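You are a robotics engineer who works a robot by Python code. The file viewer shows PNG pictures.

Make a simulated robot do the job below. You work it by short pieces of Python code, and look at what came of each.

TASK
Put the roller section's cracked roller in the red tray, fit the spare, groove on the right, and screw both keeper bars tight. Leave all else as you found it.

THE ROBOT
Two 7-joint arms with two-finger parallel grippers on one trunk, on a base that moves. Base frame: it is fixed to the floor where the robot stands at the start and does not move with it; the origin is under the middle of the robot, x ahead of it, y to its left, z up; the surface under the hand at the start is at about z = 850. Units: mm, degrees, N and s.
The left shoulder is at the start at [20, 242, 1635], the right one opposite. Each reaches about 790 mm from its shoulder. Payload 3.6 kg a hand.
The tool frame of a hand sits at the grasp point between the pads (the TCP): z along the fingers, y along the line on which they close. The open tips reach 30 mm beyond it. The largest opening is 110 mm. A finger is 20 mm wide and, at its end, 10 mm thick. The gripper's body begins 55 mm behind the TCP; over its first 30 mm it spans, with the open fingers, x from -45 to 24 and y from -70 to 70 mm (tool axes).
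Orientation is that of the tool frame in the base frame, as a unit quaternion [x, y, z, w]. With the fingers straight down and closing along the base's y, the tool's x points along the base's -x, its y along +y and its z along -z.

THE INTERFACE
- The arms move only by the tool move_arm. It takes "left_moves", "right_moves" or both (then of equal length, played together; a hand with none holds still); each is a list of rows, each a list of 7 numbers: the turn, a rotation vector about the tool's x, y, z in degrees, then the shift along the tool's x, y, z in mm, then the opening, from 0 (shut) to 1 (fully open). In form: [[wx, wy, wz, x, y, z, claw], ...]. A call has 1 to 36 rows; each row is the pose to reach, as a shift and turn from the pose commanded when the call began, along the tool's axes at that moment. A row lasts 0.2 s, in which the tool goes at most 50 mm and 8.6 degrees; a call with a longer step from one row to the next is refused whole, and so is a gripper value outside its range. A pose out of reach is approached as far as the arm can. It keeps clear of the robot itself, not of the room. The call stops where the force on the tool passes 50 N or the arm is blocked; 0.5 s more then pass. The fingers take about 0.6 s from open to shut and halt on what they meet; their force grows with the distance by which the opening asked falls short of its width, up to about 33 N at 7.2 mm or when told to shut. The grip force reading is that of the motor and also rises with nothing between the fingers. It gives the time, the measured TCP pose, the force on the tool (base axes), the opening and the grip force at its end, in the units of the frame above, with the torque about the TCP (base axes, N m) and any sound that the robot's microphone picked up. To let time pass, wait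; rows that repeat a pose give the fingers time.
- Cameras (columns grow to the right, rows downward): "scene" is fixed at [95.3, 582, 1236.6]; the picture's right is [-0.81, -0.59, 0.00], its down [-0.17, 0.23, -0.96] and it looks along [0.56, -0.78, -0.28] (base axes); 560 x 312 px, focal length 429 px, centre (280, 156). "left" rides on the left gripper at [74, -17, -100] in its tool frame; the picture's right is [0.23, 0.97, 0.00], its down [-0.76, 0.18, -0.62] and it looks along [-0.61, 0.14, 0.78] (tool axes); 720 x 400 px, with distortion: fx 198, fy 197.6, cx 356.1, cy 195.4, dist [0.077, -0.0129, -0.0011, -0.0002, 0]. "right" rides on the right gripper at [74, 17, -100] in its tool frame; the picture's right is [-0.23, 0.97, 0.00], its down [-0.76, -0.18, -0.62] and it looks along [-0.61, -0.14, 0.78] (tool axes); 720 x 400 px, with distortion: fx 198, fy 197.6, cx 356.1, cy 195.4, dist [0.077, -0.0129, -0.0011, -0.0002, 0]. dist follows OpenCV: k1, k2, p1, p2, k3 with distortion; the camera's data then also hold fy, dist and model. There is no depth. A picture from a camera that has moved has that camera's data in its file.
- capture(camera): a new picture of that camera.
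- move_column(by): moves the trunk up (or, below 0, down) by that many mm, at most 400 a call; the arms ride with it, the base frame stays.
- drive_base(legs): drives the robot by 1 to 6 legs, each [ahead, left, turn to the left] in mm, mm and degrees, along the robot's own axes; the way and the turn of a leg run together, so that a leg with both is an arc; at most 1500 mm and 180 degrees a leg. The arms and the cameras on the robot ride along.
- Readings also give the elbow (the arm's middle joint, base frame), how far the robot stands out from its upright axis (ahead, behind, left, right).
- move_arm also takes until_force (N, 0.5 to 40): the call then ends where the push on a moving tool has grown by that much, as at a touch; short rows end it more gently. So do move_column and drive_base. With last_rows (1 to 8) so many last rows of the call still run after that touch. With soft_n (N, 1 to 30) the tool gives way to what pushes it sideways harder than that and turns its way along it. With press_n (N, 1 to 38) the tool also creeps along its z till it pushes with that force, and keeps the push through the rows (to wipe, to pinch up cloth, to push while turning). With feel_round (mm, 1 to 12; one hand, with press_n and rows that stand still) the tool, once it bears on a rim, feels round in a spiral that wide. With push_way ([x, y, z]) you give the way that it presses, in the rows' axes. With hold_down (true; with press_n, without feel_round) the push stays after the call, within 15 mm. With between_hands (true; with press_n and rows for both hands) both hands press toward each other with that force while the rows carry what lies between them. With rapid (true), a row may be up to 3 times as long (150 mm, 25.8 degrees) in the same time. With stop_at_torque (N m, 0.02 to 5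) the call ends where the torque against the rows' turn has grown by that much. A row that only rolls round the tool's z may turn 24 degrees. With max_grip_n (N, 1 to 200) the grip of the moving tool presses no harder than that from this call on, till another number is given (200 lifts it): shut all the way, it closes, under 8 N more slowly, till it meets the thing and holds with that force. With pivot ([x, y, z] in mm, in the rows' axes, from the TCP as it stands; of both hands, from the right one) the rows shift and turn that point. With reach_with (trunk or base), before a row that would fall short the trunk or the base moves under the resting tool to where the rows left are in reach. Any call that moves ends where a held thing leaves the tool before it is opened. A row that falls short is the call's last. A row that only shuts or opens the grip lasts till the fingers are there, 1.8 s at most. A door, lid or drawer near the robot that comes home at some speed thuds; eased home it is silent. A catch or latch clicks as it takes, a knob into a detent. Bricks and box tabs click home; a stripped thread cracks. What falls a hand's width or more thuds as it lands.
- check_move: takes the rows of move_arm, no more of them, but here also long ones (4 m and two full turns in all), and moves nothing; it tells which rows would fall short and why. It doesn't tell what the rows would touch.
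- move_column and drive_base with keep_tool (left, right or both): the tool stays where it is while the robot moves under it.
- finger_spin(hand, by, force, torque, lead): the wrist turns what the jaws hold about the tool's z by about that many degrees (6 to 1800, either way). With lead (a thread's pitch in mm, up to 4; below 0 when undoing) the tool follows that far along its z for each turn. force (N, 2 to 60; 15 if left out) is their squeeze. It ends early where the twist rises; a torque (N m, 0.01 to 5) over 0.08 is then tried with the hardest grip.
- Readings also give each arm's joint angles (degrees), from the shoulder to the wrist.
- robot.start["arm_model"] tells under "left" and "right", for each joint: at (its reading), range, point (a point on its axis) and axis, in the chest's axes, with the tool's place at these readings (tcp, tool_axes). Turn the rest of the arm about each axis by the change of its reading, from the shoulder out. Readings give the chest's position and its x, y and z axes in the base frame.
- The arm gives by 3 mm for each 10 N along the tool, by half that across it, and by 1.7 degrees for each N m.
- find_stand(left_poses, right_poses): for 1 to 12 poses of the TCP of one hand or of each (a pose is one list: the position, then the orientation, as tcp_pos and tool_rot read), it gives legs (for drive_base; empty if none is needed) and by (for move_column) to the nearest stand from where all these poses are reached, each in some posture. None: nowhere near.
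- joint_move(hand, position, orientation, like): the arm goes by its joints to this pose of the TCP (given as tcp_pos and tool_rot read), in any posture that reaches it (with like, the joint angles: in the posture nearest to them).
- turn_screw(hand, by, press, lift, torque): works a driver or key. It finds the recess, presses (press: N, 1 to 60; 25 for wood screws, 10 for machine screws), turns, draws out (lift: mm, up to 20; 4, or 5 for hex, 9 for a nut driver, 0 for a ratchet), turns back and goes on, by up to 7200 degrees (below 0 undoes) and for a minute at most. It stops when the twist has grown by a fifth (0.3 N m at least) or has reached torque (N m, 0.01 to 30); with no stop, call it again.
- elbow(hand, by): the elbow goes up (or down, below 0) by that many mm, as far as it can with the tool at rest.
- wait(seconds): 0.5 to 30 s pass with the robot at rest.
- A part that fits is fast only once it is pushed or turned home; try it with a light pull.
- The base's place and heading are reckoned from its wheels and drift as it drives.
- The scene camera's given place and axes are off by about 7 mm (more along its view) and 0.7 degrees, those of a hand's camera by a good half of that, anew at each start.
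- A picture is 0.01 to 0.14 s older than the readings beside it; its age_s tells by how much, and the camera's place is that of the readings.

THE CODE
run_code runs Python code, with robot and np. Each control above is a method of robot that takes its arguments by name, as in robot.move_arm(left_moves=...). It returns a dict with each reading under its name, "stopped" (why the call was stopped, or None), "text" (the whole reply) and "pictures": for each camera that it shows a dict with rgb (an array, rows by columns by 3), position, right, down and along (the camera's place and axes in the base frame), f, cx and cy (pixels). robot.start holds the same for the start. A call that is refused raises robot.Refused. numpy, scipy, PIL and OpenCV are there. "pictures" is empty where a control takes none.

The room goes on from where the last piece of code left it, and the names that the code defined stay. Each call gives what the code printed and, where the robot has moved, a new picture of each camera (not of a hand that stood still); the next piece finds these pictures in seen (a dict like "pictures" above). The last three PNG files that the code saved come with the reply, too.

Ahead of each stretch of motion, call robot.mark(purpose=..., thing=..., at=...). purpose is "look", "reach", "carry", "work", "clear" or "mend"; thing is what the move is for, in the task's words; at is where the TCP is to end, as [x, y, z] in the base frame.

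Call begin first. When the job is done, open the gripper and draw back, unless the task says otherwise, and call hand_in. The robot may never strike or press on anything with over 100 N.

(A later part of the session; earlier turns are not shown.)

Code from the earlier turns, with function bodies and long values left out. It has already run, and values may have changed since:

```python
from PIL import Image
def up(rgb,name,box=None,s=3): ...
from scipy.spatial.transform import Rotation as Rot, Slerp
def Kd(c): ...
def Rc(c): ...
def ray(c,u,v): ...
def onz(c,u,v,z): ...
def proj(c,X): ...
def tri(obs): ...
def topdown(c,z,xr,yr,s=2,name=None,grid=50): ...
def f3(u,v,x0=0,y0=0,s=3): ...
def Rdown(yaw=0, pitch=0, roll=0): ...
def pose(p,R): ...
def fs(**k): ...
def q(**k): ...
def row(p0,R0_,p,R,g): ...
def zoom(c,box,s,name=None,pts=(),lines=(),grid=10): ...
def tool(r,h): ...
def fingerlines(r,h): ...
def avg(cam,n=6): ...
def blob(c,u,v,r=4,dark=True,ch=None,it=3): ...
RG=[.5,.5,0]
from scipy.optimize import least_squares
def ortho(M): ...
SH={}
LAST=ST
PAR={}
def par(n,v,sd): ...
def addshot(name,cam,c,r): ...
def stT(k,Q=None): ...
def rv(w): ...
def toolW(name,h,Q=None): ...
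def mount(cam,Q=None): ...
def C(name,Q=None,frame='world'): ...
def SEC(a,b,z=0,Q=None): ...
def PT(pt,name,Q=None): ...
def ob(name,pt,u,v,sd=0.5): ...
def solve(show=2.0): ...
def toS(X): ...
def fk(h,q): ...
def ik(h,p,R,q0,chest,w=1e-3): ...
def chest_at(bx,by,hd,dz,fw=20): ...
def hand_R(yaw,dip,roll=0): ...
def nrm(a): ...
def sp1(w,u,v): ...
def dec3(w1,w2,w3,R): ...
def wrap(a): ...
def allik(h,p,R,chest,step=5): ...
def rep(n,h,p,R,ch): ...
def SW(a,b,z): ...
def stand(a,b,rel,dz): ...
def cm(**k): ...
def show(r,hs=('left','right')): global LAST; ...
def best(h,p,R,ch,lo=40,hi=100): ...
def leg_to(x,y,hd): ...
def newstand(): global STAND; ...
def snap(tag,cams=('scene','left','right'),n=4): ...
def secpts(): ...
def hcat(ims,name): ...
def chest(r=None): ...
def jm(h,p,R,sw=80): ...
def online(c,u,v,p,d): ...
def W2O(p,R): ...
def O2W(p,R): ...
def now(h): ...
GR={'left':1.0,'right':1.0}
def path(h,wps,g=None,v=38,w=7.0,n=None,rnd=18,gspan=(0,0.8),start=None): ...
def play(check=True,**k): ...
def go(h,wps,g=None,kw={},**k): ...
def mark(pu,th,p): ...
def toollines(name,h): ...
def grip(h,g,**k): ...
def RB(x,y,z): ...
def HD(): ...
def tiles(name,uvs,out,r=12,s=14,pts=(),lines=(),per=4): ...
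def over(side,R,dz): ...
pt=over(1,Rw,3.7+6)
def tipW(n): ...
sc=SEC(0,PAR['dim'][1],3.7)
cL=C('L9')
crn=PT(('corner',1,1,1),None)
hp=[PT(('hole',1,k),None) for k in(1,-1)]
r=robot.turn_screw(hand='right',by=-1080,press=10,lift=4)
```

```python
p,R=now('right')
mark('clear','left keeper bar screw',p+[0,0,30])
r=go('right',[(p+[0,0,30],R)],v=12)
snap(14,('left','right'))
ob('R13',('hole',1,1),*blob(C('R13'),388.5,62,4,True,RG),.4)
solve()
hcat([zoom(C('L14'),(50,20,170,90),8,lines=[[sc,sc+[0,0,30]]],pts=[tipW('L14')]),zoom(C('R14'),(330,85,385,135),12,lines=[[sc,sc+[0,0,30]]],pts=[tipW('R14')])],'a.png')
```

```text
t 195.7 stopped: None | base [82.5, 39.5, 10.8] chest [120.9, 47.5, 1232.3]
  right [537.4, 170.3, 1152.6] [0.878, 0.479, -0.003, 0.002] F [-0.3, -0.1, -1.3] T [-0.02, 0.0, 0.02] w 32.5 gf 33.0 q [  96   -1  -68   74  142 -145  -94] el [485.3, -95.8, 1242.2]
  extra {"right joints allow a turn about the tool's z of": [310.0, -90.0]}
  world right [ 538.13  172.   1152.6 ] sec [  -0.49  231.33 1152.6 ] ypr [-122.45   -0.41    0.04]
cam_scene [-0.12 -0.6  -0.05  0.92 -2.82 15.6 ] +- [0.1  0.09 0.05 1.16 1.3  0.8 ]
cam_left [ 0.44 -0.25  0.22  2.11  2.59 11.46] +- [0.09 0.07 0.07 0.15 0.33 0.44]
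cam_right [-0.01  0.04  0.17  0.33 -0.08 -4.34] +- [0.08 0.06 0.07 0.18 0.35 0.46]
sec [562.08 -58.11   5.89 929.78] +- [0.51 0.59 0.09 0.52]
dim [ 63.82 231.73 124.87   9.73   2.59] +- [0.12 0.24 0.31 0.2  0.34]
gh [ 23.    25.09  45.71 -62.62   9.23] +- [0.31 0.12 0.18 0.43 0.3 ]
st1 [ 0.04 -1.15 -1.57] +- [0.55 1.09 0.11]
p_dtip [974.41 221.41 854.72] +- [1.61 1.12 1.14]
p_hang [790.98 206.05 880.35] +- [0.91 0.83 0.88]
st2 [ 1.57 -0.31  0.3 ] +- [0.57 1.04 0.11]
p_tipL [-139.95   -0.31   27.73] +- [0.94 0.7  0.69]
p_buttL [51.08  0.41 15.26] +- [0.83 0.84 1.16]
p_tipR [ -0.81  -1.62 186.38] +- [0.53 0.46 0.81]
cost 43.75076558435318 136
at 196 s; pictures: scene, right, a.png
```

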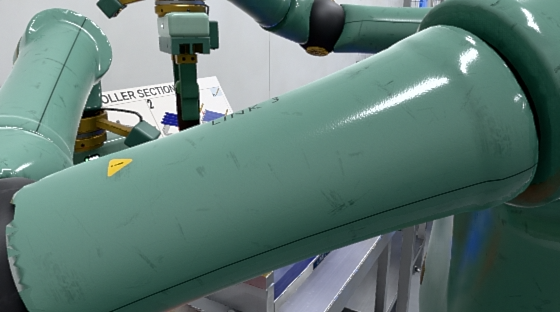

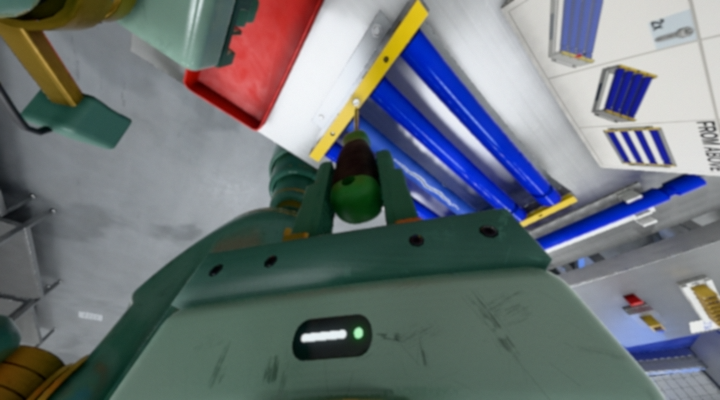

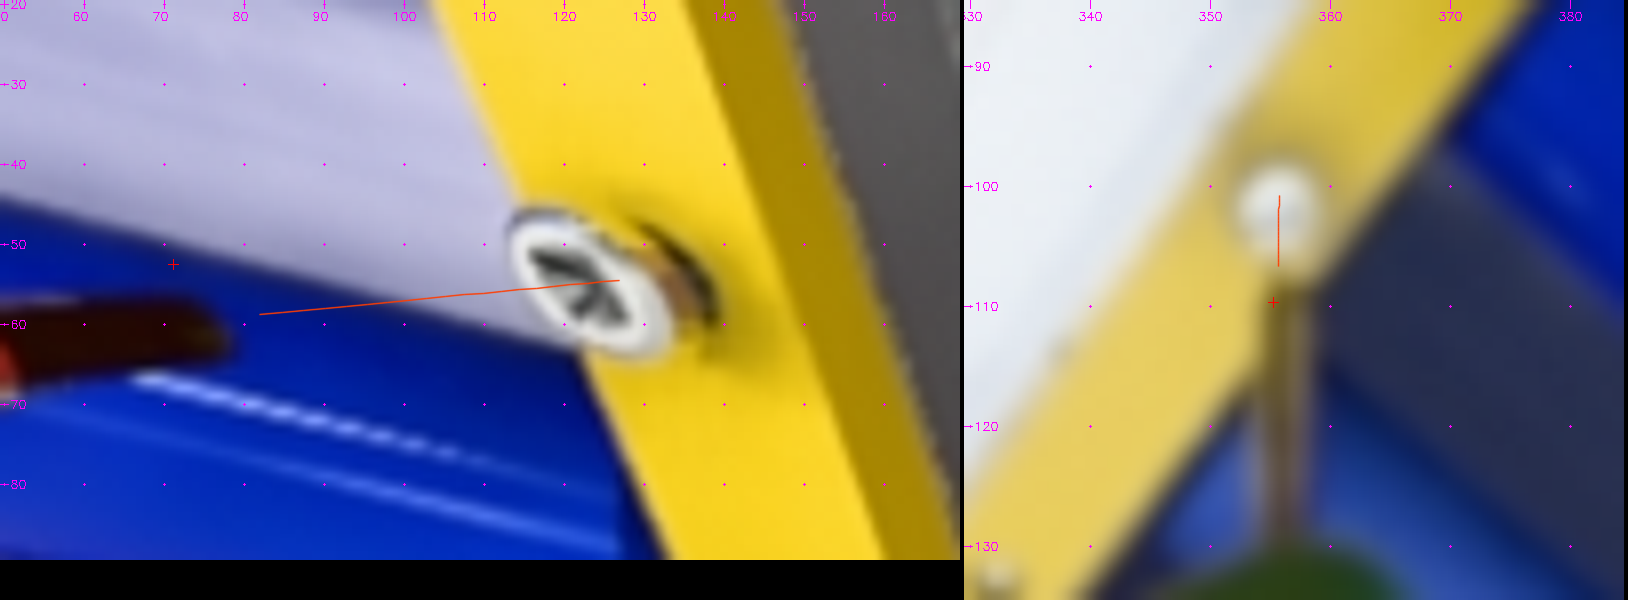

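```python
for h in('left','right'): par('arm_'+h,np.zeros(6),[.12]*3+[1.0]*3)
for n,s in SH.items(): s.setdefault('hd',{0:0,1:-43.1,2:10.8}[s['st']])
_add0=addshot
def addshot(name,cam,c,r): _add0(name,cam,c,r);SH[name]['hd']=r['robot x, y, heading'][2]
def toolW(name,h,Q=None):
    Q=Q or PAR;s=SH[name];p,R=s['T'][h];n=Q['n_%s_%s'%(name,h)];M,t=stT(s['st'],Q);a=Q['arm_'+h];H=rv([0,0,s['hd']])
    return M@(p+n[3:]+H@a[3:])+t,M@rv(n[:3]+H@a[:3])@R.as_matrix()
def now(h):
    p,R=tool(LAST,h);a=PAR['arm_'+h];H=rv([0,0,LAST['robot x, y, heading'][2]]);return O2W(p+H@a[3:],Rot.from_matrix(rv(H@a[:3]))*R)
ob('L11',('intool','right','tipR'),120.3,56.3,.8);ob('L12',('intool','right','tipR'),116,56,1);ob('L14',('intool','right','tipR'),78.8,62.3,.8)
for n in('R11','R12','R14'): ob(n,('intool','right','tipR'),356.3,108.3,.5)
solve()
```

```text
cam_scene [-0.13 -0.48 -0.02  2.78 -2.76 16.23] +- [0.1  0.11 0.05 1.57 1.53 1.16]
cam_left [ 0.48 -0.21  0.26  2.22  2.46 11.32] +- [0.12 0.11 0.1  0.19 0.37 0.46]
cam_right [-0.02  0.04  0.17  0.28 -0.14 -4.4 ] +- [0.09 0.09 0.1  0.23 0.38 0.48]
sec [561.77 -57.93   5.97 930.12] +- [0.95 0.96 0.11 0.93]
dim [ 63.76 231.45 124.69   9.71   2.62] +- [0.13 0.33 0.33 0.2  0.34]
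gh [ 23.26  25.02  45.61 -62.75   9.22] +- [0.35 0.13 0.19 0.44 0.31]
st1 [ 0.3  -0.97 -1.57] +- [0.8  1.24 0.11]
p_dtip [973.79 221.86 855.  ] +- [1.84 1.44 1.38]
p_hang [790.42 206.26 880.61] +- [1.2  1.16 1.16]
st2 [ 0.93 -1.13  0.35] +- [0.63 1.15 0.11]
p_tipL [-139.49   -0.75   27.29] +- [0.99 0.79 0.83]
p_buttL [51.27  0.01 14.82] +- [0.84 0.87 1.18]
p_tipR [  0.42  -0.39 187.07] +- [0.33 0.3  0.87]
arm_left [ 0.05  0.01  0.04 -0.56 -0.45 -0.24] +- [0.08 0.1  0.1  0.78 0.8  0.74]
arm_right [-0.01 -0.01  0.05  0.58  0.55  0.18] +- [0.08 0.09 0.11 0.78 0.8  0.74]
cost 55.95287643910086 142
at 196 s; pictures: none, as the robot has not moved
```

```python
Rw=Rdown(120);pt=over(-1,Rw,3.7+6.5);print(pt)
mark('reach','right keeper bar screw',pt)
r=go('right',[(pt+[0,10,30],Rw),(pt,Rw)],w=8,rnd=10)
snap(15,('right',))
sc=SEC(0,-PAR['dim'][1],3.7);print(toS(tipW('R15')))
zoom(C('R15'),(290,70,420,140),12,'a.png',lines=[[sc,sc+[0,0,30]]],pts=[tipW('R15')]+secpts())
```

```text
[ 585.32 -287.95 1127.38]
t 199.6 stopped: None | base [82.5, 39.5, 10.8] chest [120.9, 47.1, 1232.5]
  right [579.3, -291.2, 1124.9] [0.864, -0.503, -0.001, -0.003] F [-0.5, -0.3, -0.5] T [0.0, 0.01, 0.02] w 32.5 gf 33.9 q [ 108   74  -89  104  141 -126  -34] el [347.0, -454.7, 1258.1]
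  extra {"right joints allow a turn about the tool's z of": [220.0, -160.0]}
  world right [ 582.47 -288.74 1125.08] sec [  -3.44 -231.71 1125.08] ypr [119.99  -0.26  -0.25]
[  -1.87 -230.62  937.79]
at 200 s; pictures: scene, right, a.png
```

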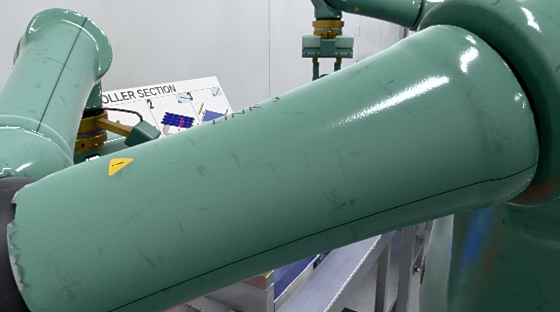

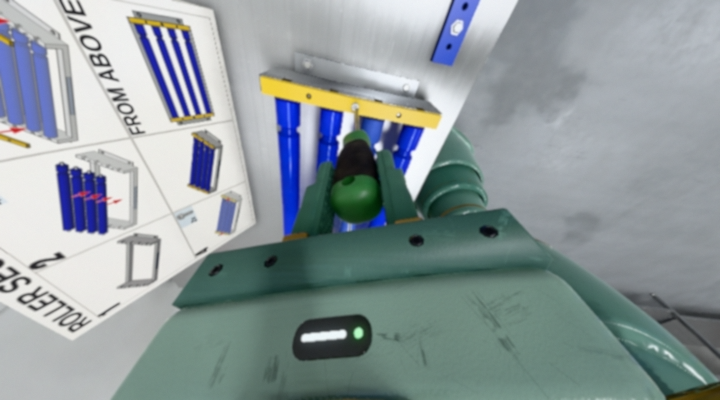

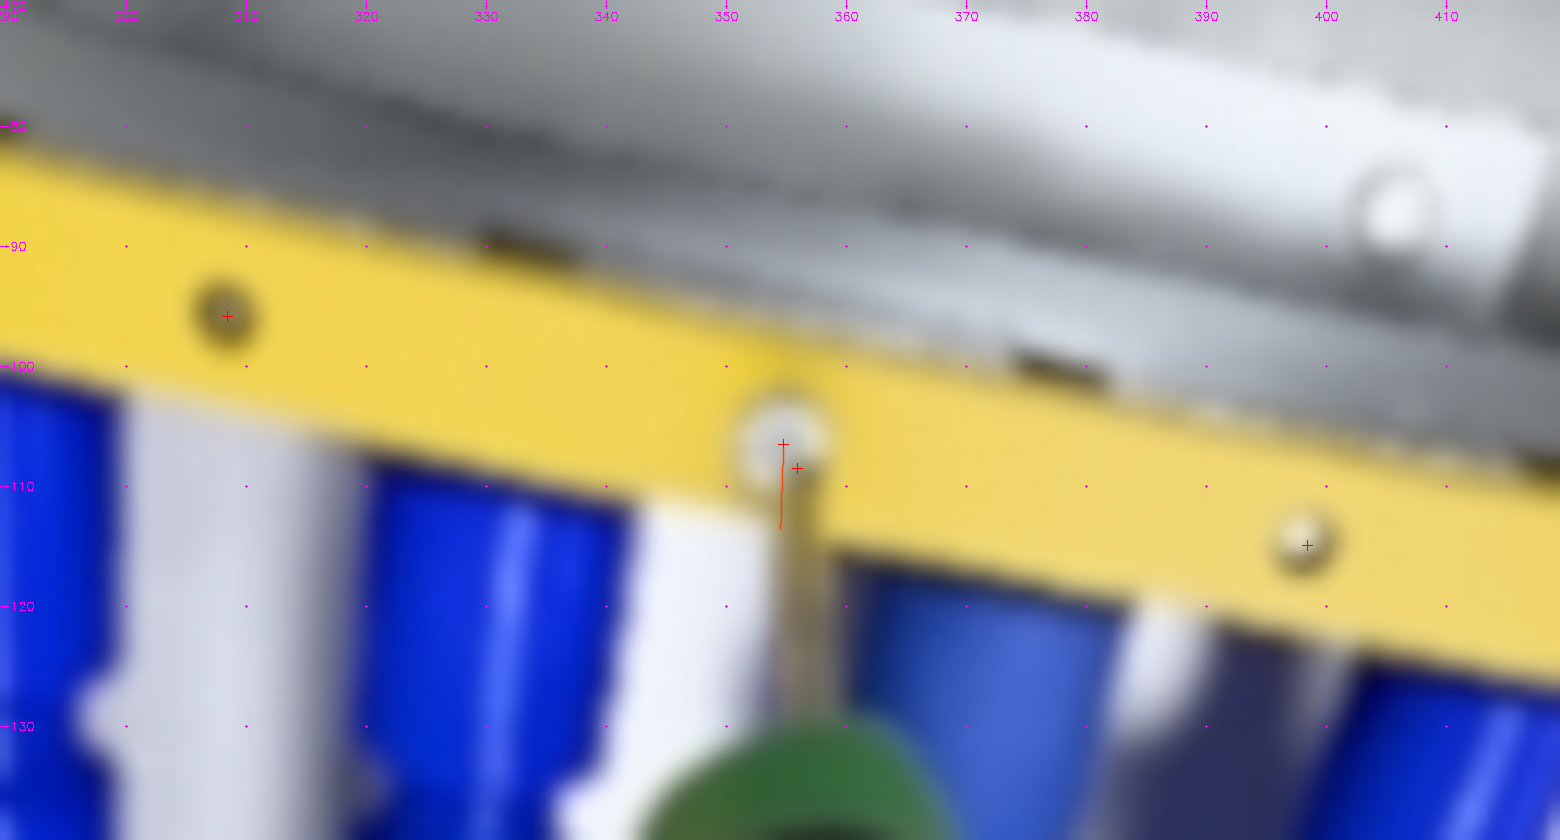

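```python
ob('R15',('hole',-1,1),308.3,95.8,.3);ob('R15',('hole',-1,-1),398.2,114.6,.3);ob('R15',('screw',-1),354.7,106.7,.4)
def SV(a,b,z=0): return SEC(a,b,z)-SEC(0,0,0)
def nudge(h,d,rot=(0,0,0),n=1,g=None,**k):
    p,R=now(h);rows=[row(p,R,p+np.array(d)*(i+1)/n,Rot.from_rotvec(np.array(rot,float)*(i+1)/n,degrees=True)*R,GR[h] if g is None else g) for i in range(n)]
    return play(check=False,**{h+'_moves':rows},**k)
r=nudge('right',SV(2.2,-0.9,0.5))
mark('work','right keeper bar screw',pt)
r=robot.turn_screw(hand='right',by=-2340,press=12,lift=4);show(r,('right',));TURN=r['turned']
snap(16,('right',));print(toS(tipW('R16')))
zoom(C('R16'),(290,70,420,140),12,'a.png',lines=[[sc,sc+[0,0,30]]],pts=[tipW('R16')]+secpts())
```

```text
t 200.2 stopped: None | base [82.5, 39.5, 10.8] chest [120.8, 47.1, 1232.5]
  right [583.2, -292.2, 1125.7] [0.864, -0.503, -0.001, -0.003] F [0.1, -0.4, -0.7] T [-0.04, 0.03, -0.02] w 32.5 gf 33.5 q [ 108   74  -89  103  141 -126  -35] el [347.4, -450.8, 1253.4]
  extra {"right joints allow a turn about the tool's z of": [220.0, -160.0]}
  world right [ 586.38 -289.72 1125.88] sec [   0.35 -233.09 1125.88] ypr [119.99  -0.26  -0.25]
t 258.1 stopped: None | base [82.5, 39.5, 10.8] chest [121.5, 47.4, 1233.2]
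  right [582.9, -293.8, 1124.5] [0.859, 0.512, -0.002, -0.002] F [-0.2, 0.0, -0.6] T [-0.01, 0.01, -0.04] w 32.3 gf 33.1 q [  80   71  -55  103  146 -143 -145] el [355.9, -445.3, 1216.6]
  extra {'turned': -888.0}
[  -1.44 -233.47  937.  ]
at 258 s; pictures: scene, right, a.png
```

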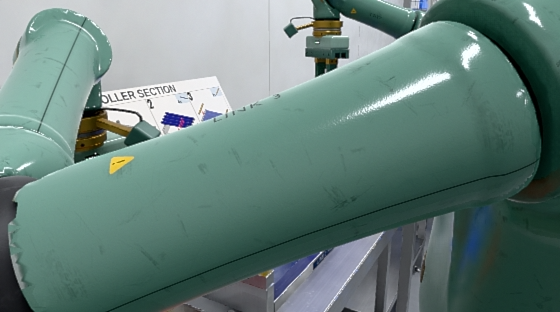

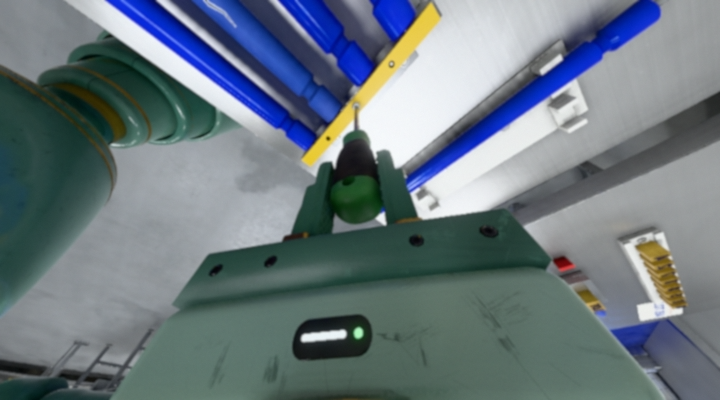

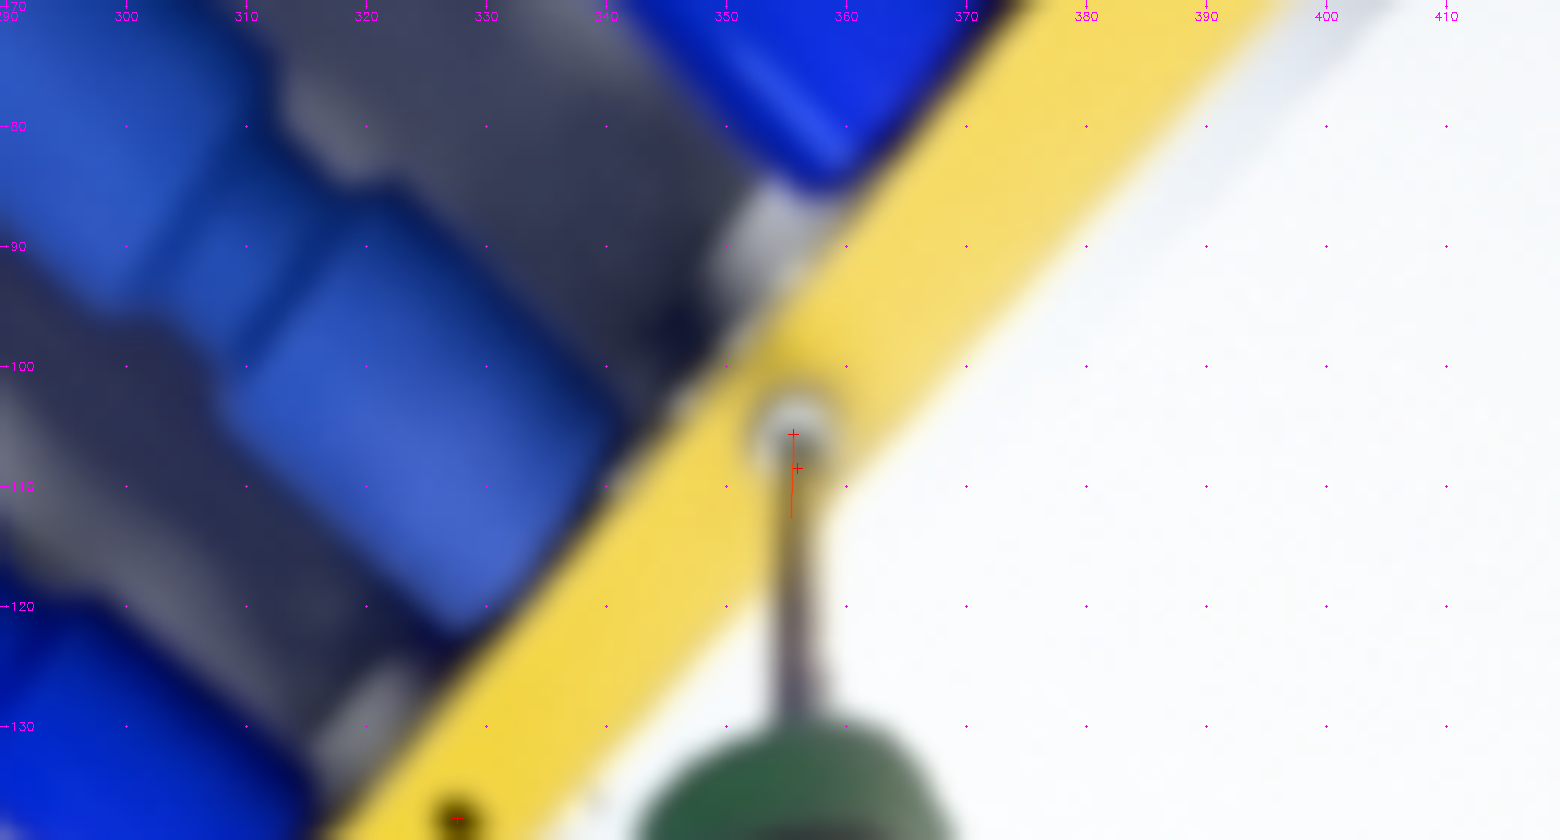

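```python
r=robot.turn_screw(hand='right',by=-1450,press=10,lift=4);show(r,('right',));TURN+=r['turned'];print(TURN)
snap(17,('right','left'));print(toS(tipW('R17')))
zoom(C('R17'),(290,70,420,140),12,'a.png',lines=[[sc,sc+[0,0,30]]],pts=[tipW('R17')]+secpts())
```

```text
t 305.0 stopped: None | base [82.5, 39.5, 10.8] chest [119.3, 48.1, 1240.9]
  right [582.0, -293.2, 1128.0] [0.92, 0.391, -0.004, -0.001] F [0.4, 0.2, -0.8] T [-0.01, 0.02, 0.02] w 32.2 gf 32.6 q [  76   70  -51  102  147 -146 -127] el [361.5, -444.1, 1214.3]
  extra {'turned': -1090.0}
-1978.0
[  -2.34 -233.51  941.52]
at 305 s; pictures: scene, right, a.png
```

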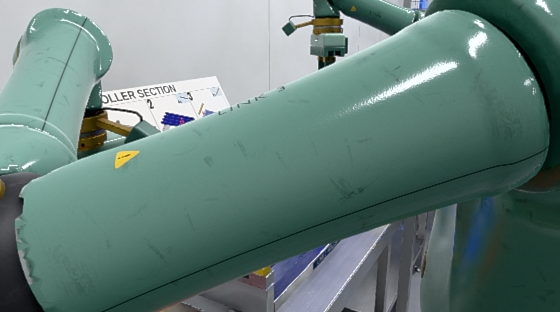

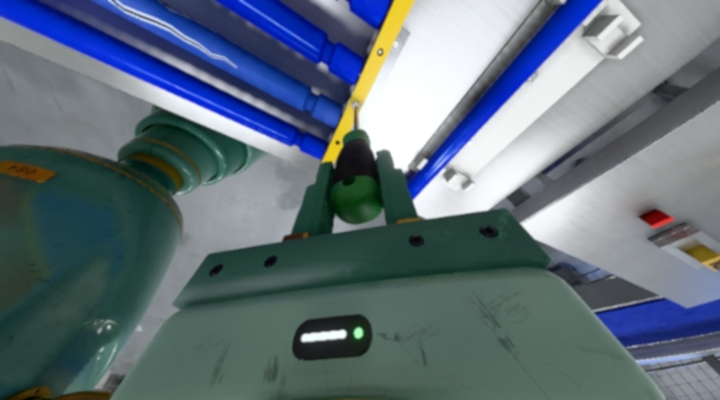

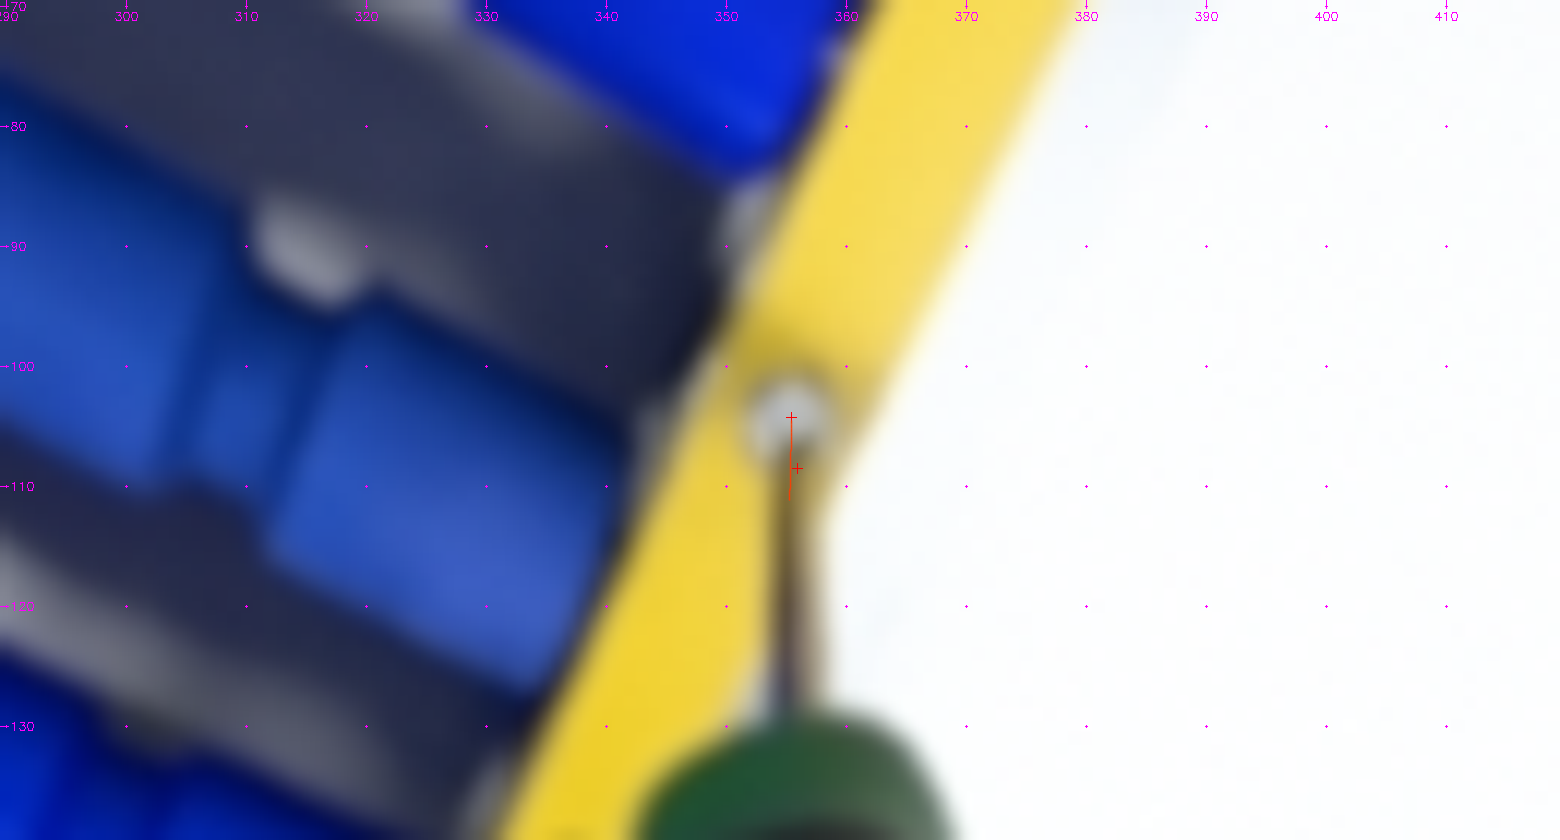

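```python
r=robot.turn_screw(hand='right',by=-1090,press=10,lift=4);show(r,('right',));TURN+=r['turned'];print(TURN)
snap(18,('right','left'));print(toS(tipW('R18')))
zoom(C('R18'),(290,70,420,140),12,'a.png',lines=[[sc,sc+[0,0,30]]],pts=[tipW('R18')]+secpts())
def secdown(name,z,ar,br,s=3,out=None,grid=20):
    c=dict(C(name));M=rv([0,0,PAR['sec'][2]]);c['position']=toS(c['position'])
    for k in('right','down','along'): c[k]=M.T@c[k]
    return topdown(c,z,ar,br,s,out,grid)
hcat([secdown('R16',850,(-200,330),(-520,-180),2),secdown('R6',850,(-200,330),(-520,-180),2)],'b.png')
hcat([secdown('L9',850,(-200,330),(180,520),2),secdown('R14',850,(-200,330),(180,520),2)],'c.png')
```

```text
t 350.5 stopped: None | base [82.5, 39.5, 10.8] chest [115.7, 45.5, 1251.0]
  right [582.0, -293.1, 1124.3] [0.967, 0.256, -0.01, -0.002] F [-0.2, 0.6, -0.4] T [0.01, 0.03, -0.02] w 32.1 gf 33.1 q [  75   70  -52  102  143 -143 -114] el [355.4, -445.3, 1221.5]
  extra {'turned': -1089.0}
-3067.0
[  -4.16 -233.34  937.32]
at 350 s; pictures: scene, right, a.png, b.png, c.png
```

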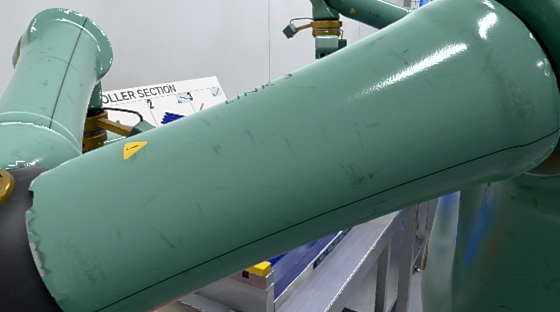

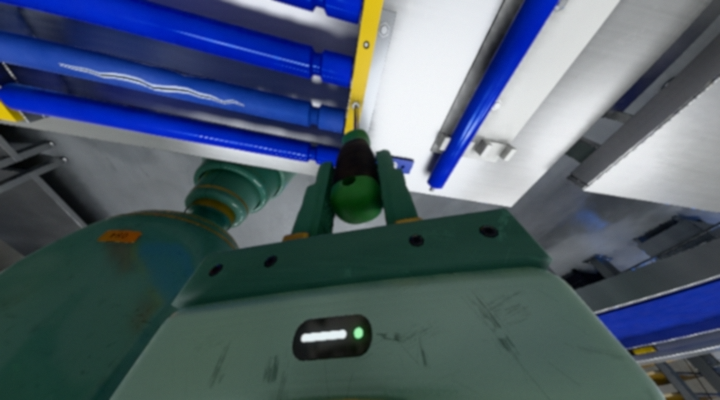

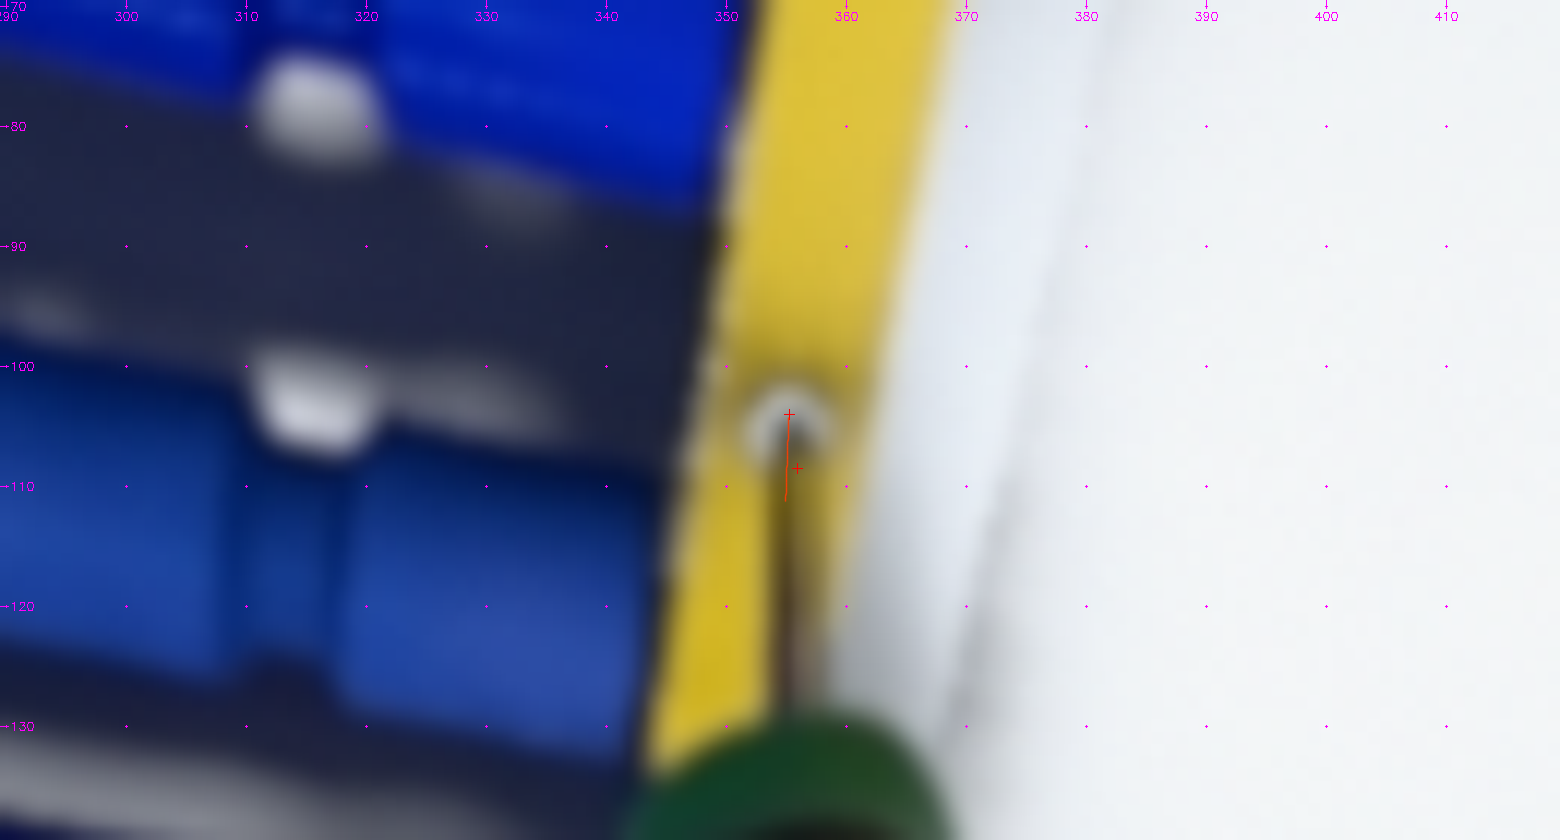

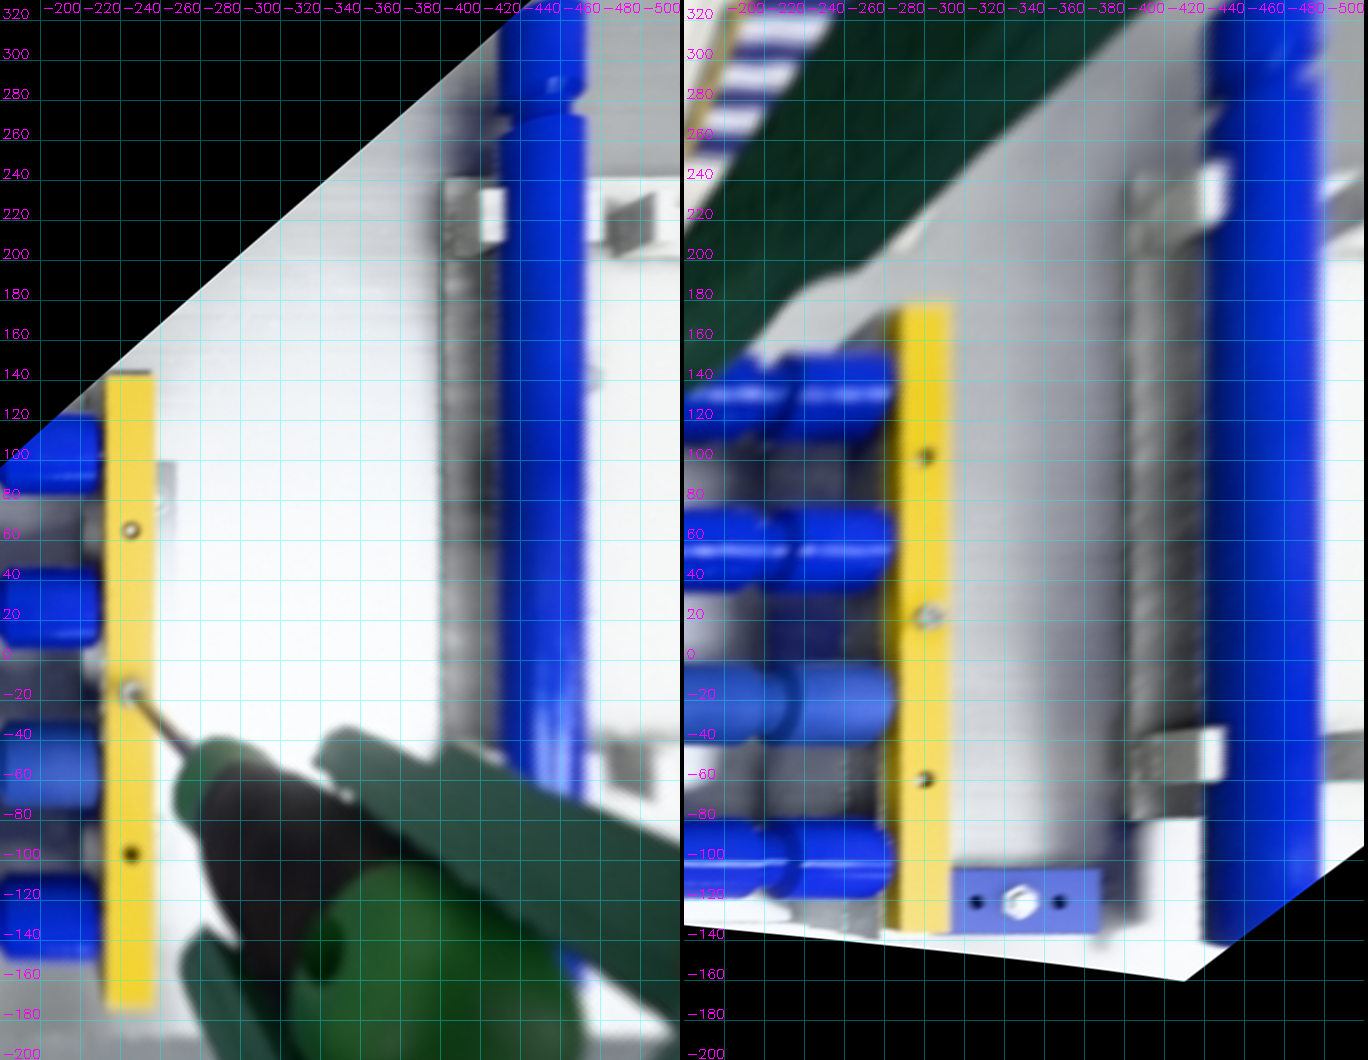

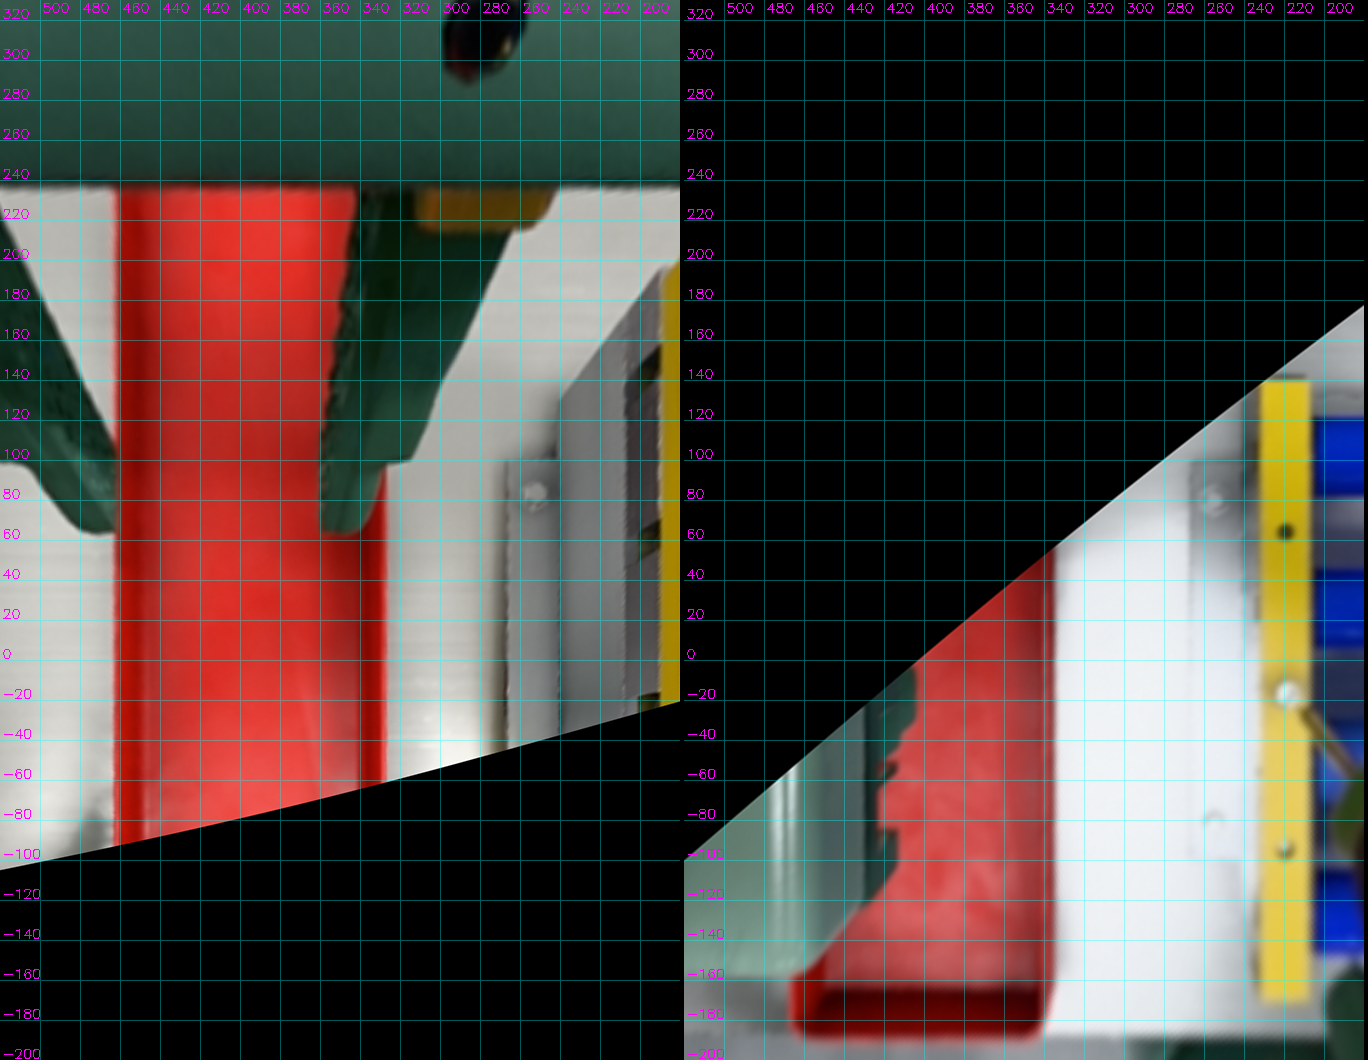

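```python
def both(L,R_,**k):
    n=max(len(L),len(R_));return play(left_moves=L+[L[-1]]*(n-len(L)),right_moves=R_+[R_[-1]]*(n-len(R_)),**k)
TH=lambda:PAR['sec'][2];BB=lambda:PAR['dim'][1]
p,R=now('right');pb=SW(0,BB(),954)
mark('reach','left keeper bar',pb)
L=path('left',[(pb+[0,0,45],Rdown(TH())),(pb+[0,0,26],Rdown(TH()))],0.33,v=32,rnd=10)
r=both(L,path('right',[(p+[0,0,45],R)],n=len(L)))
snap(19)
zoom(C('L19'),(230,0,480,250),4,'a.png',pts=secpts(),lines=toollines('L19','left'))
zoom(C('R19'),(290,70,420,140),10,'b.png',lines=[[sc,sc+[0,0,30]]],pts=[tipW('R19')]+secpts())
```

```text
t 352.4 stopped: None | base [82.5, 39.5, 10.8] chest [117.5, 46.9, 1244.2]
  left [538.3, 170.1, 979.3] [-0.05, 0.999, -0.002, 0.001] F [-0.6, 0.2, 0.3] T [0.0, 0.0, -0.01] w 36.2 gf 0.0 q [  67   13  -64   90  111 -134  110] el [355.1, 385.5, 1105.3]
  right [583.6, -294.1, 1167.8] [0.968, 0.251, -0.009, -0.003] F [0.1, 0.2, -0.6] T [0.01, 0.01, -0.01] w 32.1 gf 32.1 q [  98   71  -72   99  152 -145 -112] el [359.7, -442.8, 1258.1]
  extra {"left joints allow a turn about the tool's z of": [290.0, -70.0], "right joints allow a turn about the tool's z of": [310.0, -70.0]}
  world left [537.72 171.1  979.06] sec [ -0.09 230.29 979.06] ypr [ 6.12 -0.09 -0.18]
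  world right [ 586.79 -291.62 1167.98] sec [   0.56 -235.02 1167.98] ypr [-150.52   -0.9    -0.58]
at 352 s; pictures: scene, right, left, a.png, b.png
```

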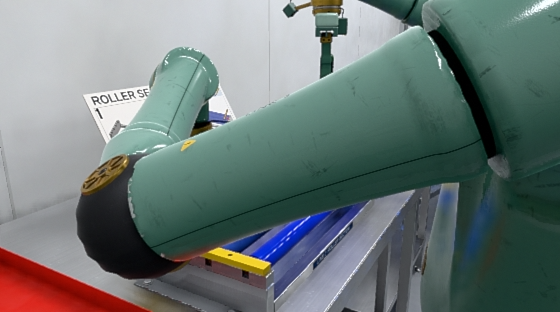

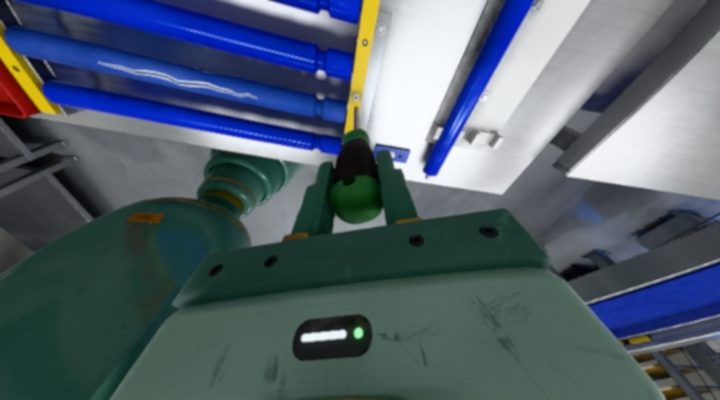

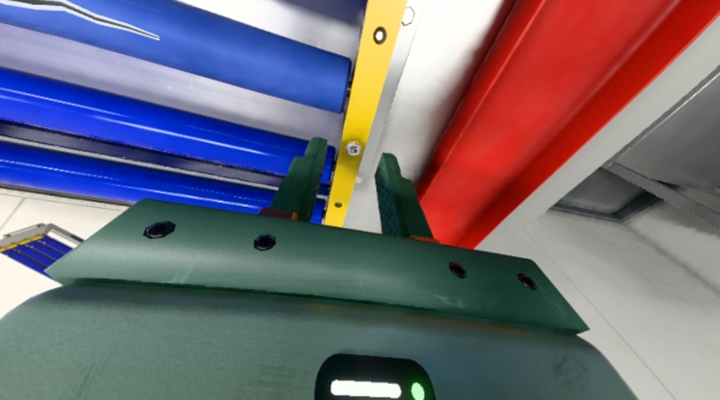

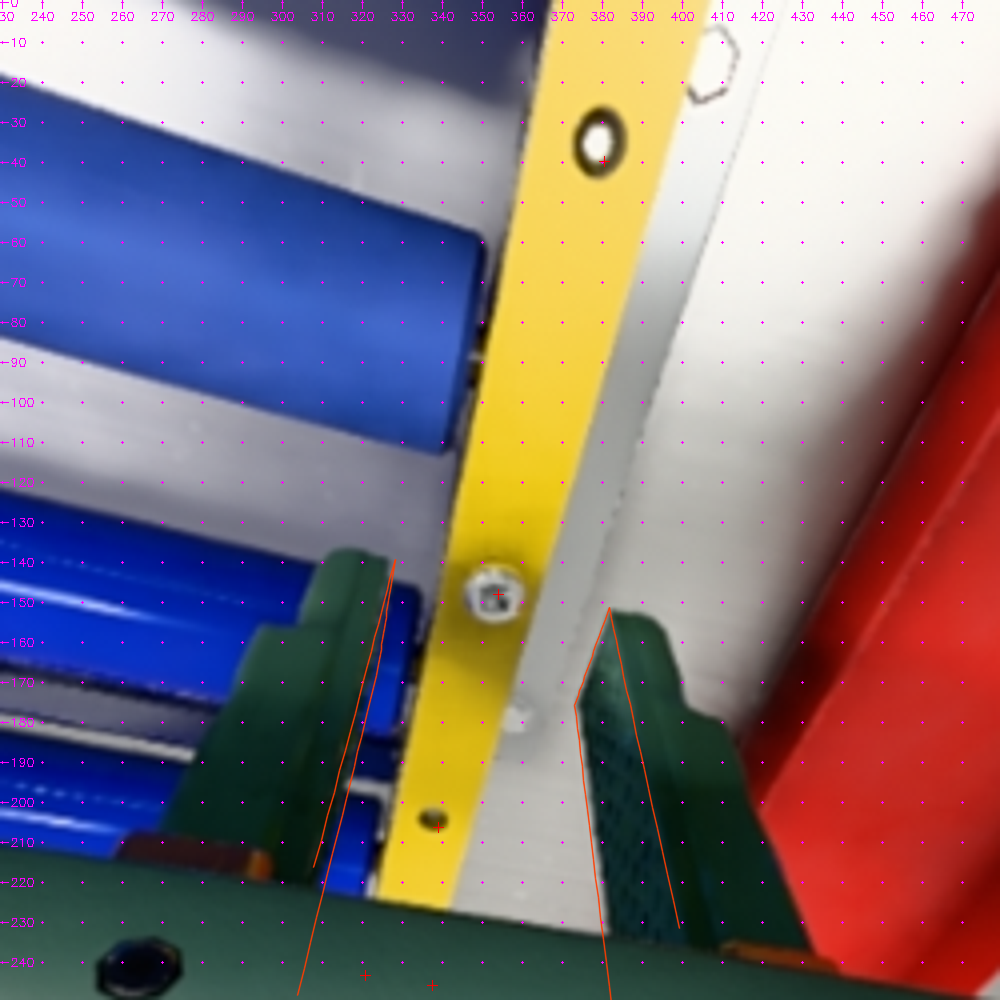

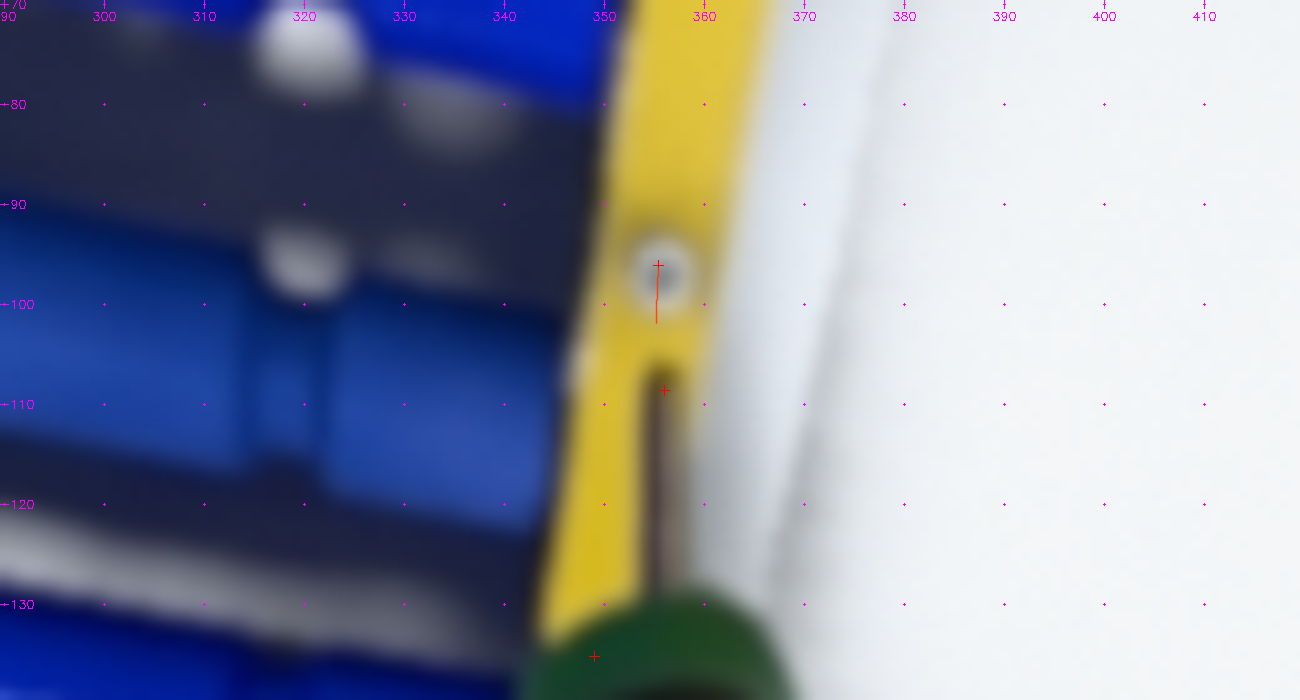

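```python
ob('L19',('hole',1,-1),379.4,35.0,.4);ob('L19',('hole',1,1),337.6,204.3,.3)
def local(name,obs,h='left',zsd=2.0):
    # obs: (section point [a,b,z], u, v); returns the tool's place in the section frame
    c=C(name);p,R=toolW(name,h)
    def f(x):
        M=rv([0,0,x[3]]);X=np.array([p+M.T@(SW(*o[0])-p-x[:3]) for o in obs])
        return np.concatenate([((proj(c,X)-np.array([o[1:3] for o in obs]))/0.35).ravel(),x/[20,20,zsd,3]])
    s=least_squares(f,np.zeros(4));x=s.x
    yaw=(Rot.from_matrix(R)*Rot.from_quat([0,1,0,0]).inv()).as_euler('ZYX',degrees=True)
    print(name,'corr',x,'res px',(s.fun[:-4]*.35),'-> tool sec',toS(p+x[:3]),'yaw rel',round(yaw[0]+x[3]-TH(),2),'pitch/roll',yaw[1:])
    return toS(p+x[:3]),yaw[0]+x[3]-TH(),x
A_=PAR['dim'][0];ZT=PAR['sec'][3]
o=[((-A_,BB(),ZT),379.4,35.0),((A_,BB(),ZT),337.6,204.3)]
local('L19',o)
solve()
A_=PAR['dim'][0];ZT=PAR['sec'][3]
o=[((-A_,BB(),ZT),379.4,35.0),((A_,BB(),ZT),337.6,204.3)]
local('L19',o)
c=C('L19');print('hole dia',np.linalg.norm(onz(c,372.8,35,ZT)-onz(c,386,35,ZT)),'screw',toS(onz(c,353.2,148.5,ZT+9)))
for n,c,uv,k in(('S0',C('S0'),f3(1293,548,120,215,9),('corner',1,-1,1)),('S0',C('S0'),f3(101,168,120,215,9),('corner',1,1,1)),('R0',C('R0'),(667,78.5),('corner',1,-1,-1)),('L1',C('L1'),(608.5,96.5),('corner',1,1,-1))):
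    print(n,online(c,*uv,PT(k,None),np.array([0,0,-1.])))
```

```text
L19 corr [1.56 1.69 0.68 0.24] res px [ 0.   -0.01 -0.    0.03] -> tool sec [  1.89 231.91 980.22] yaw rel 0.34 pitch/roll [-0.04 -0.13]
cam_scene [-0.13 -0.53 -0.02  2.09 -2.68 15.86] +- [0.1  0.11 0.05 1.5  1.52 1.12]
cam_left [ 0.48 -0.2   0.25  2.22  2.51 11.37] +- [0.12 0.11 0.09 0.19 0.37 0.46]
cam_right [-0.04  0.04  0.16  0.31 -0.08 -4.36] +- [0.09 0.08 0.1  0.22 0.38 0.48]
sec [561.88 -58.01   5.93 929.81] +- [0.91 0.93 0.1  0.89]
dim [ 63.81 231.57 124.79   9.72   2.66] +- [0.12 0.24 0.32 0.2  0.34]
gh [ 23.16  25.04  45.65 -62.7    9.22] +- [0.34 0.13 0.19 0.44 0.3 ]
st1 [ 0.18 -0.98 -1.58] +- [0.79 1.22 0.11]
p_dtip [974.33 221.67 854.59] +- [1.79 1.38 1.35]
p_hang [790.74 206.22 880.29] +- [1.17 1.13 1.15]
st2 [ 1.24 -0.4   0.31] +- [0.54 0.95 0.1 ]
p_tipL [-139.73   -0.55   27.66] +- [0.97 0.77 0.78]
p_buttL [51.2   0.2  15.06] +- [0.84 0.86 1.17]
p_tipR [  0.48  -0.32 187.36] +- [0.32 0.3  0.83]
arm_left [ 0.05  0.01  0.02 -0.42 -0.22 -0.21] +- [0.08 0.1  0.1  0.76 0.76 0.73]
arm_right [-0.01 -0.01  0.04  0.42  0.31  0.15] +- [0.08 0.09 0.11 0.76 0.77 0.73]
  res R9 ('intool', 'right', 'tipR') [-0.  -1.2]
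cost 63.43526878325293 147
L19 corr [0.05 0.16 0.15 0.23] res px [-0.   -0.    0.    0.01] -> tool sec [  1.75 232.02 980.07] yaw rel 0.35 pitch/roll [-0.07 -0.12]
hole dia 7.188262635156798 screw [ -0.63 231.76 938.81]
S0 [9.48 0.48]
S0 [9.17 0.13]
R0 [10.77 -1.81]
L1 [ 9.8  -0.04]
at 352 s; pictures: none, as the robot has not moved
```

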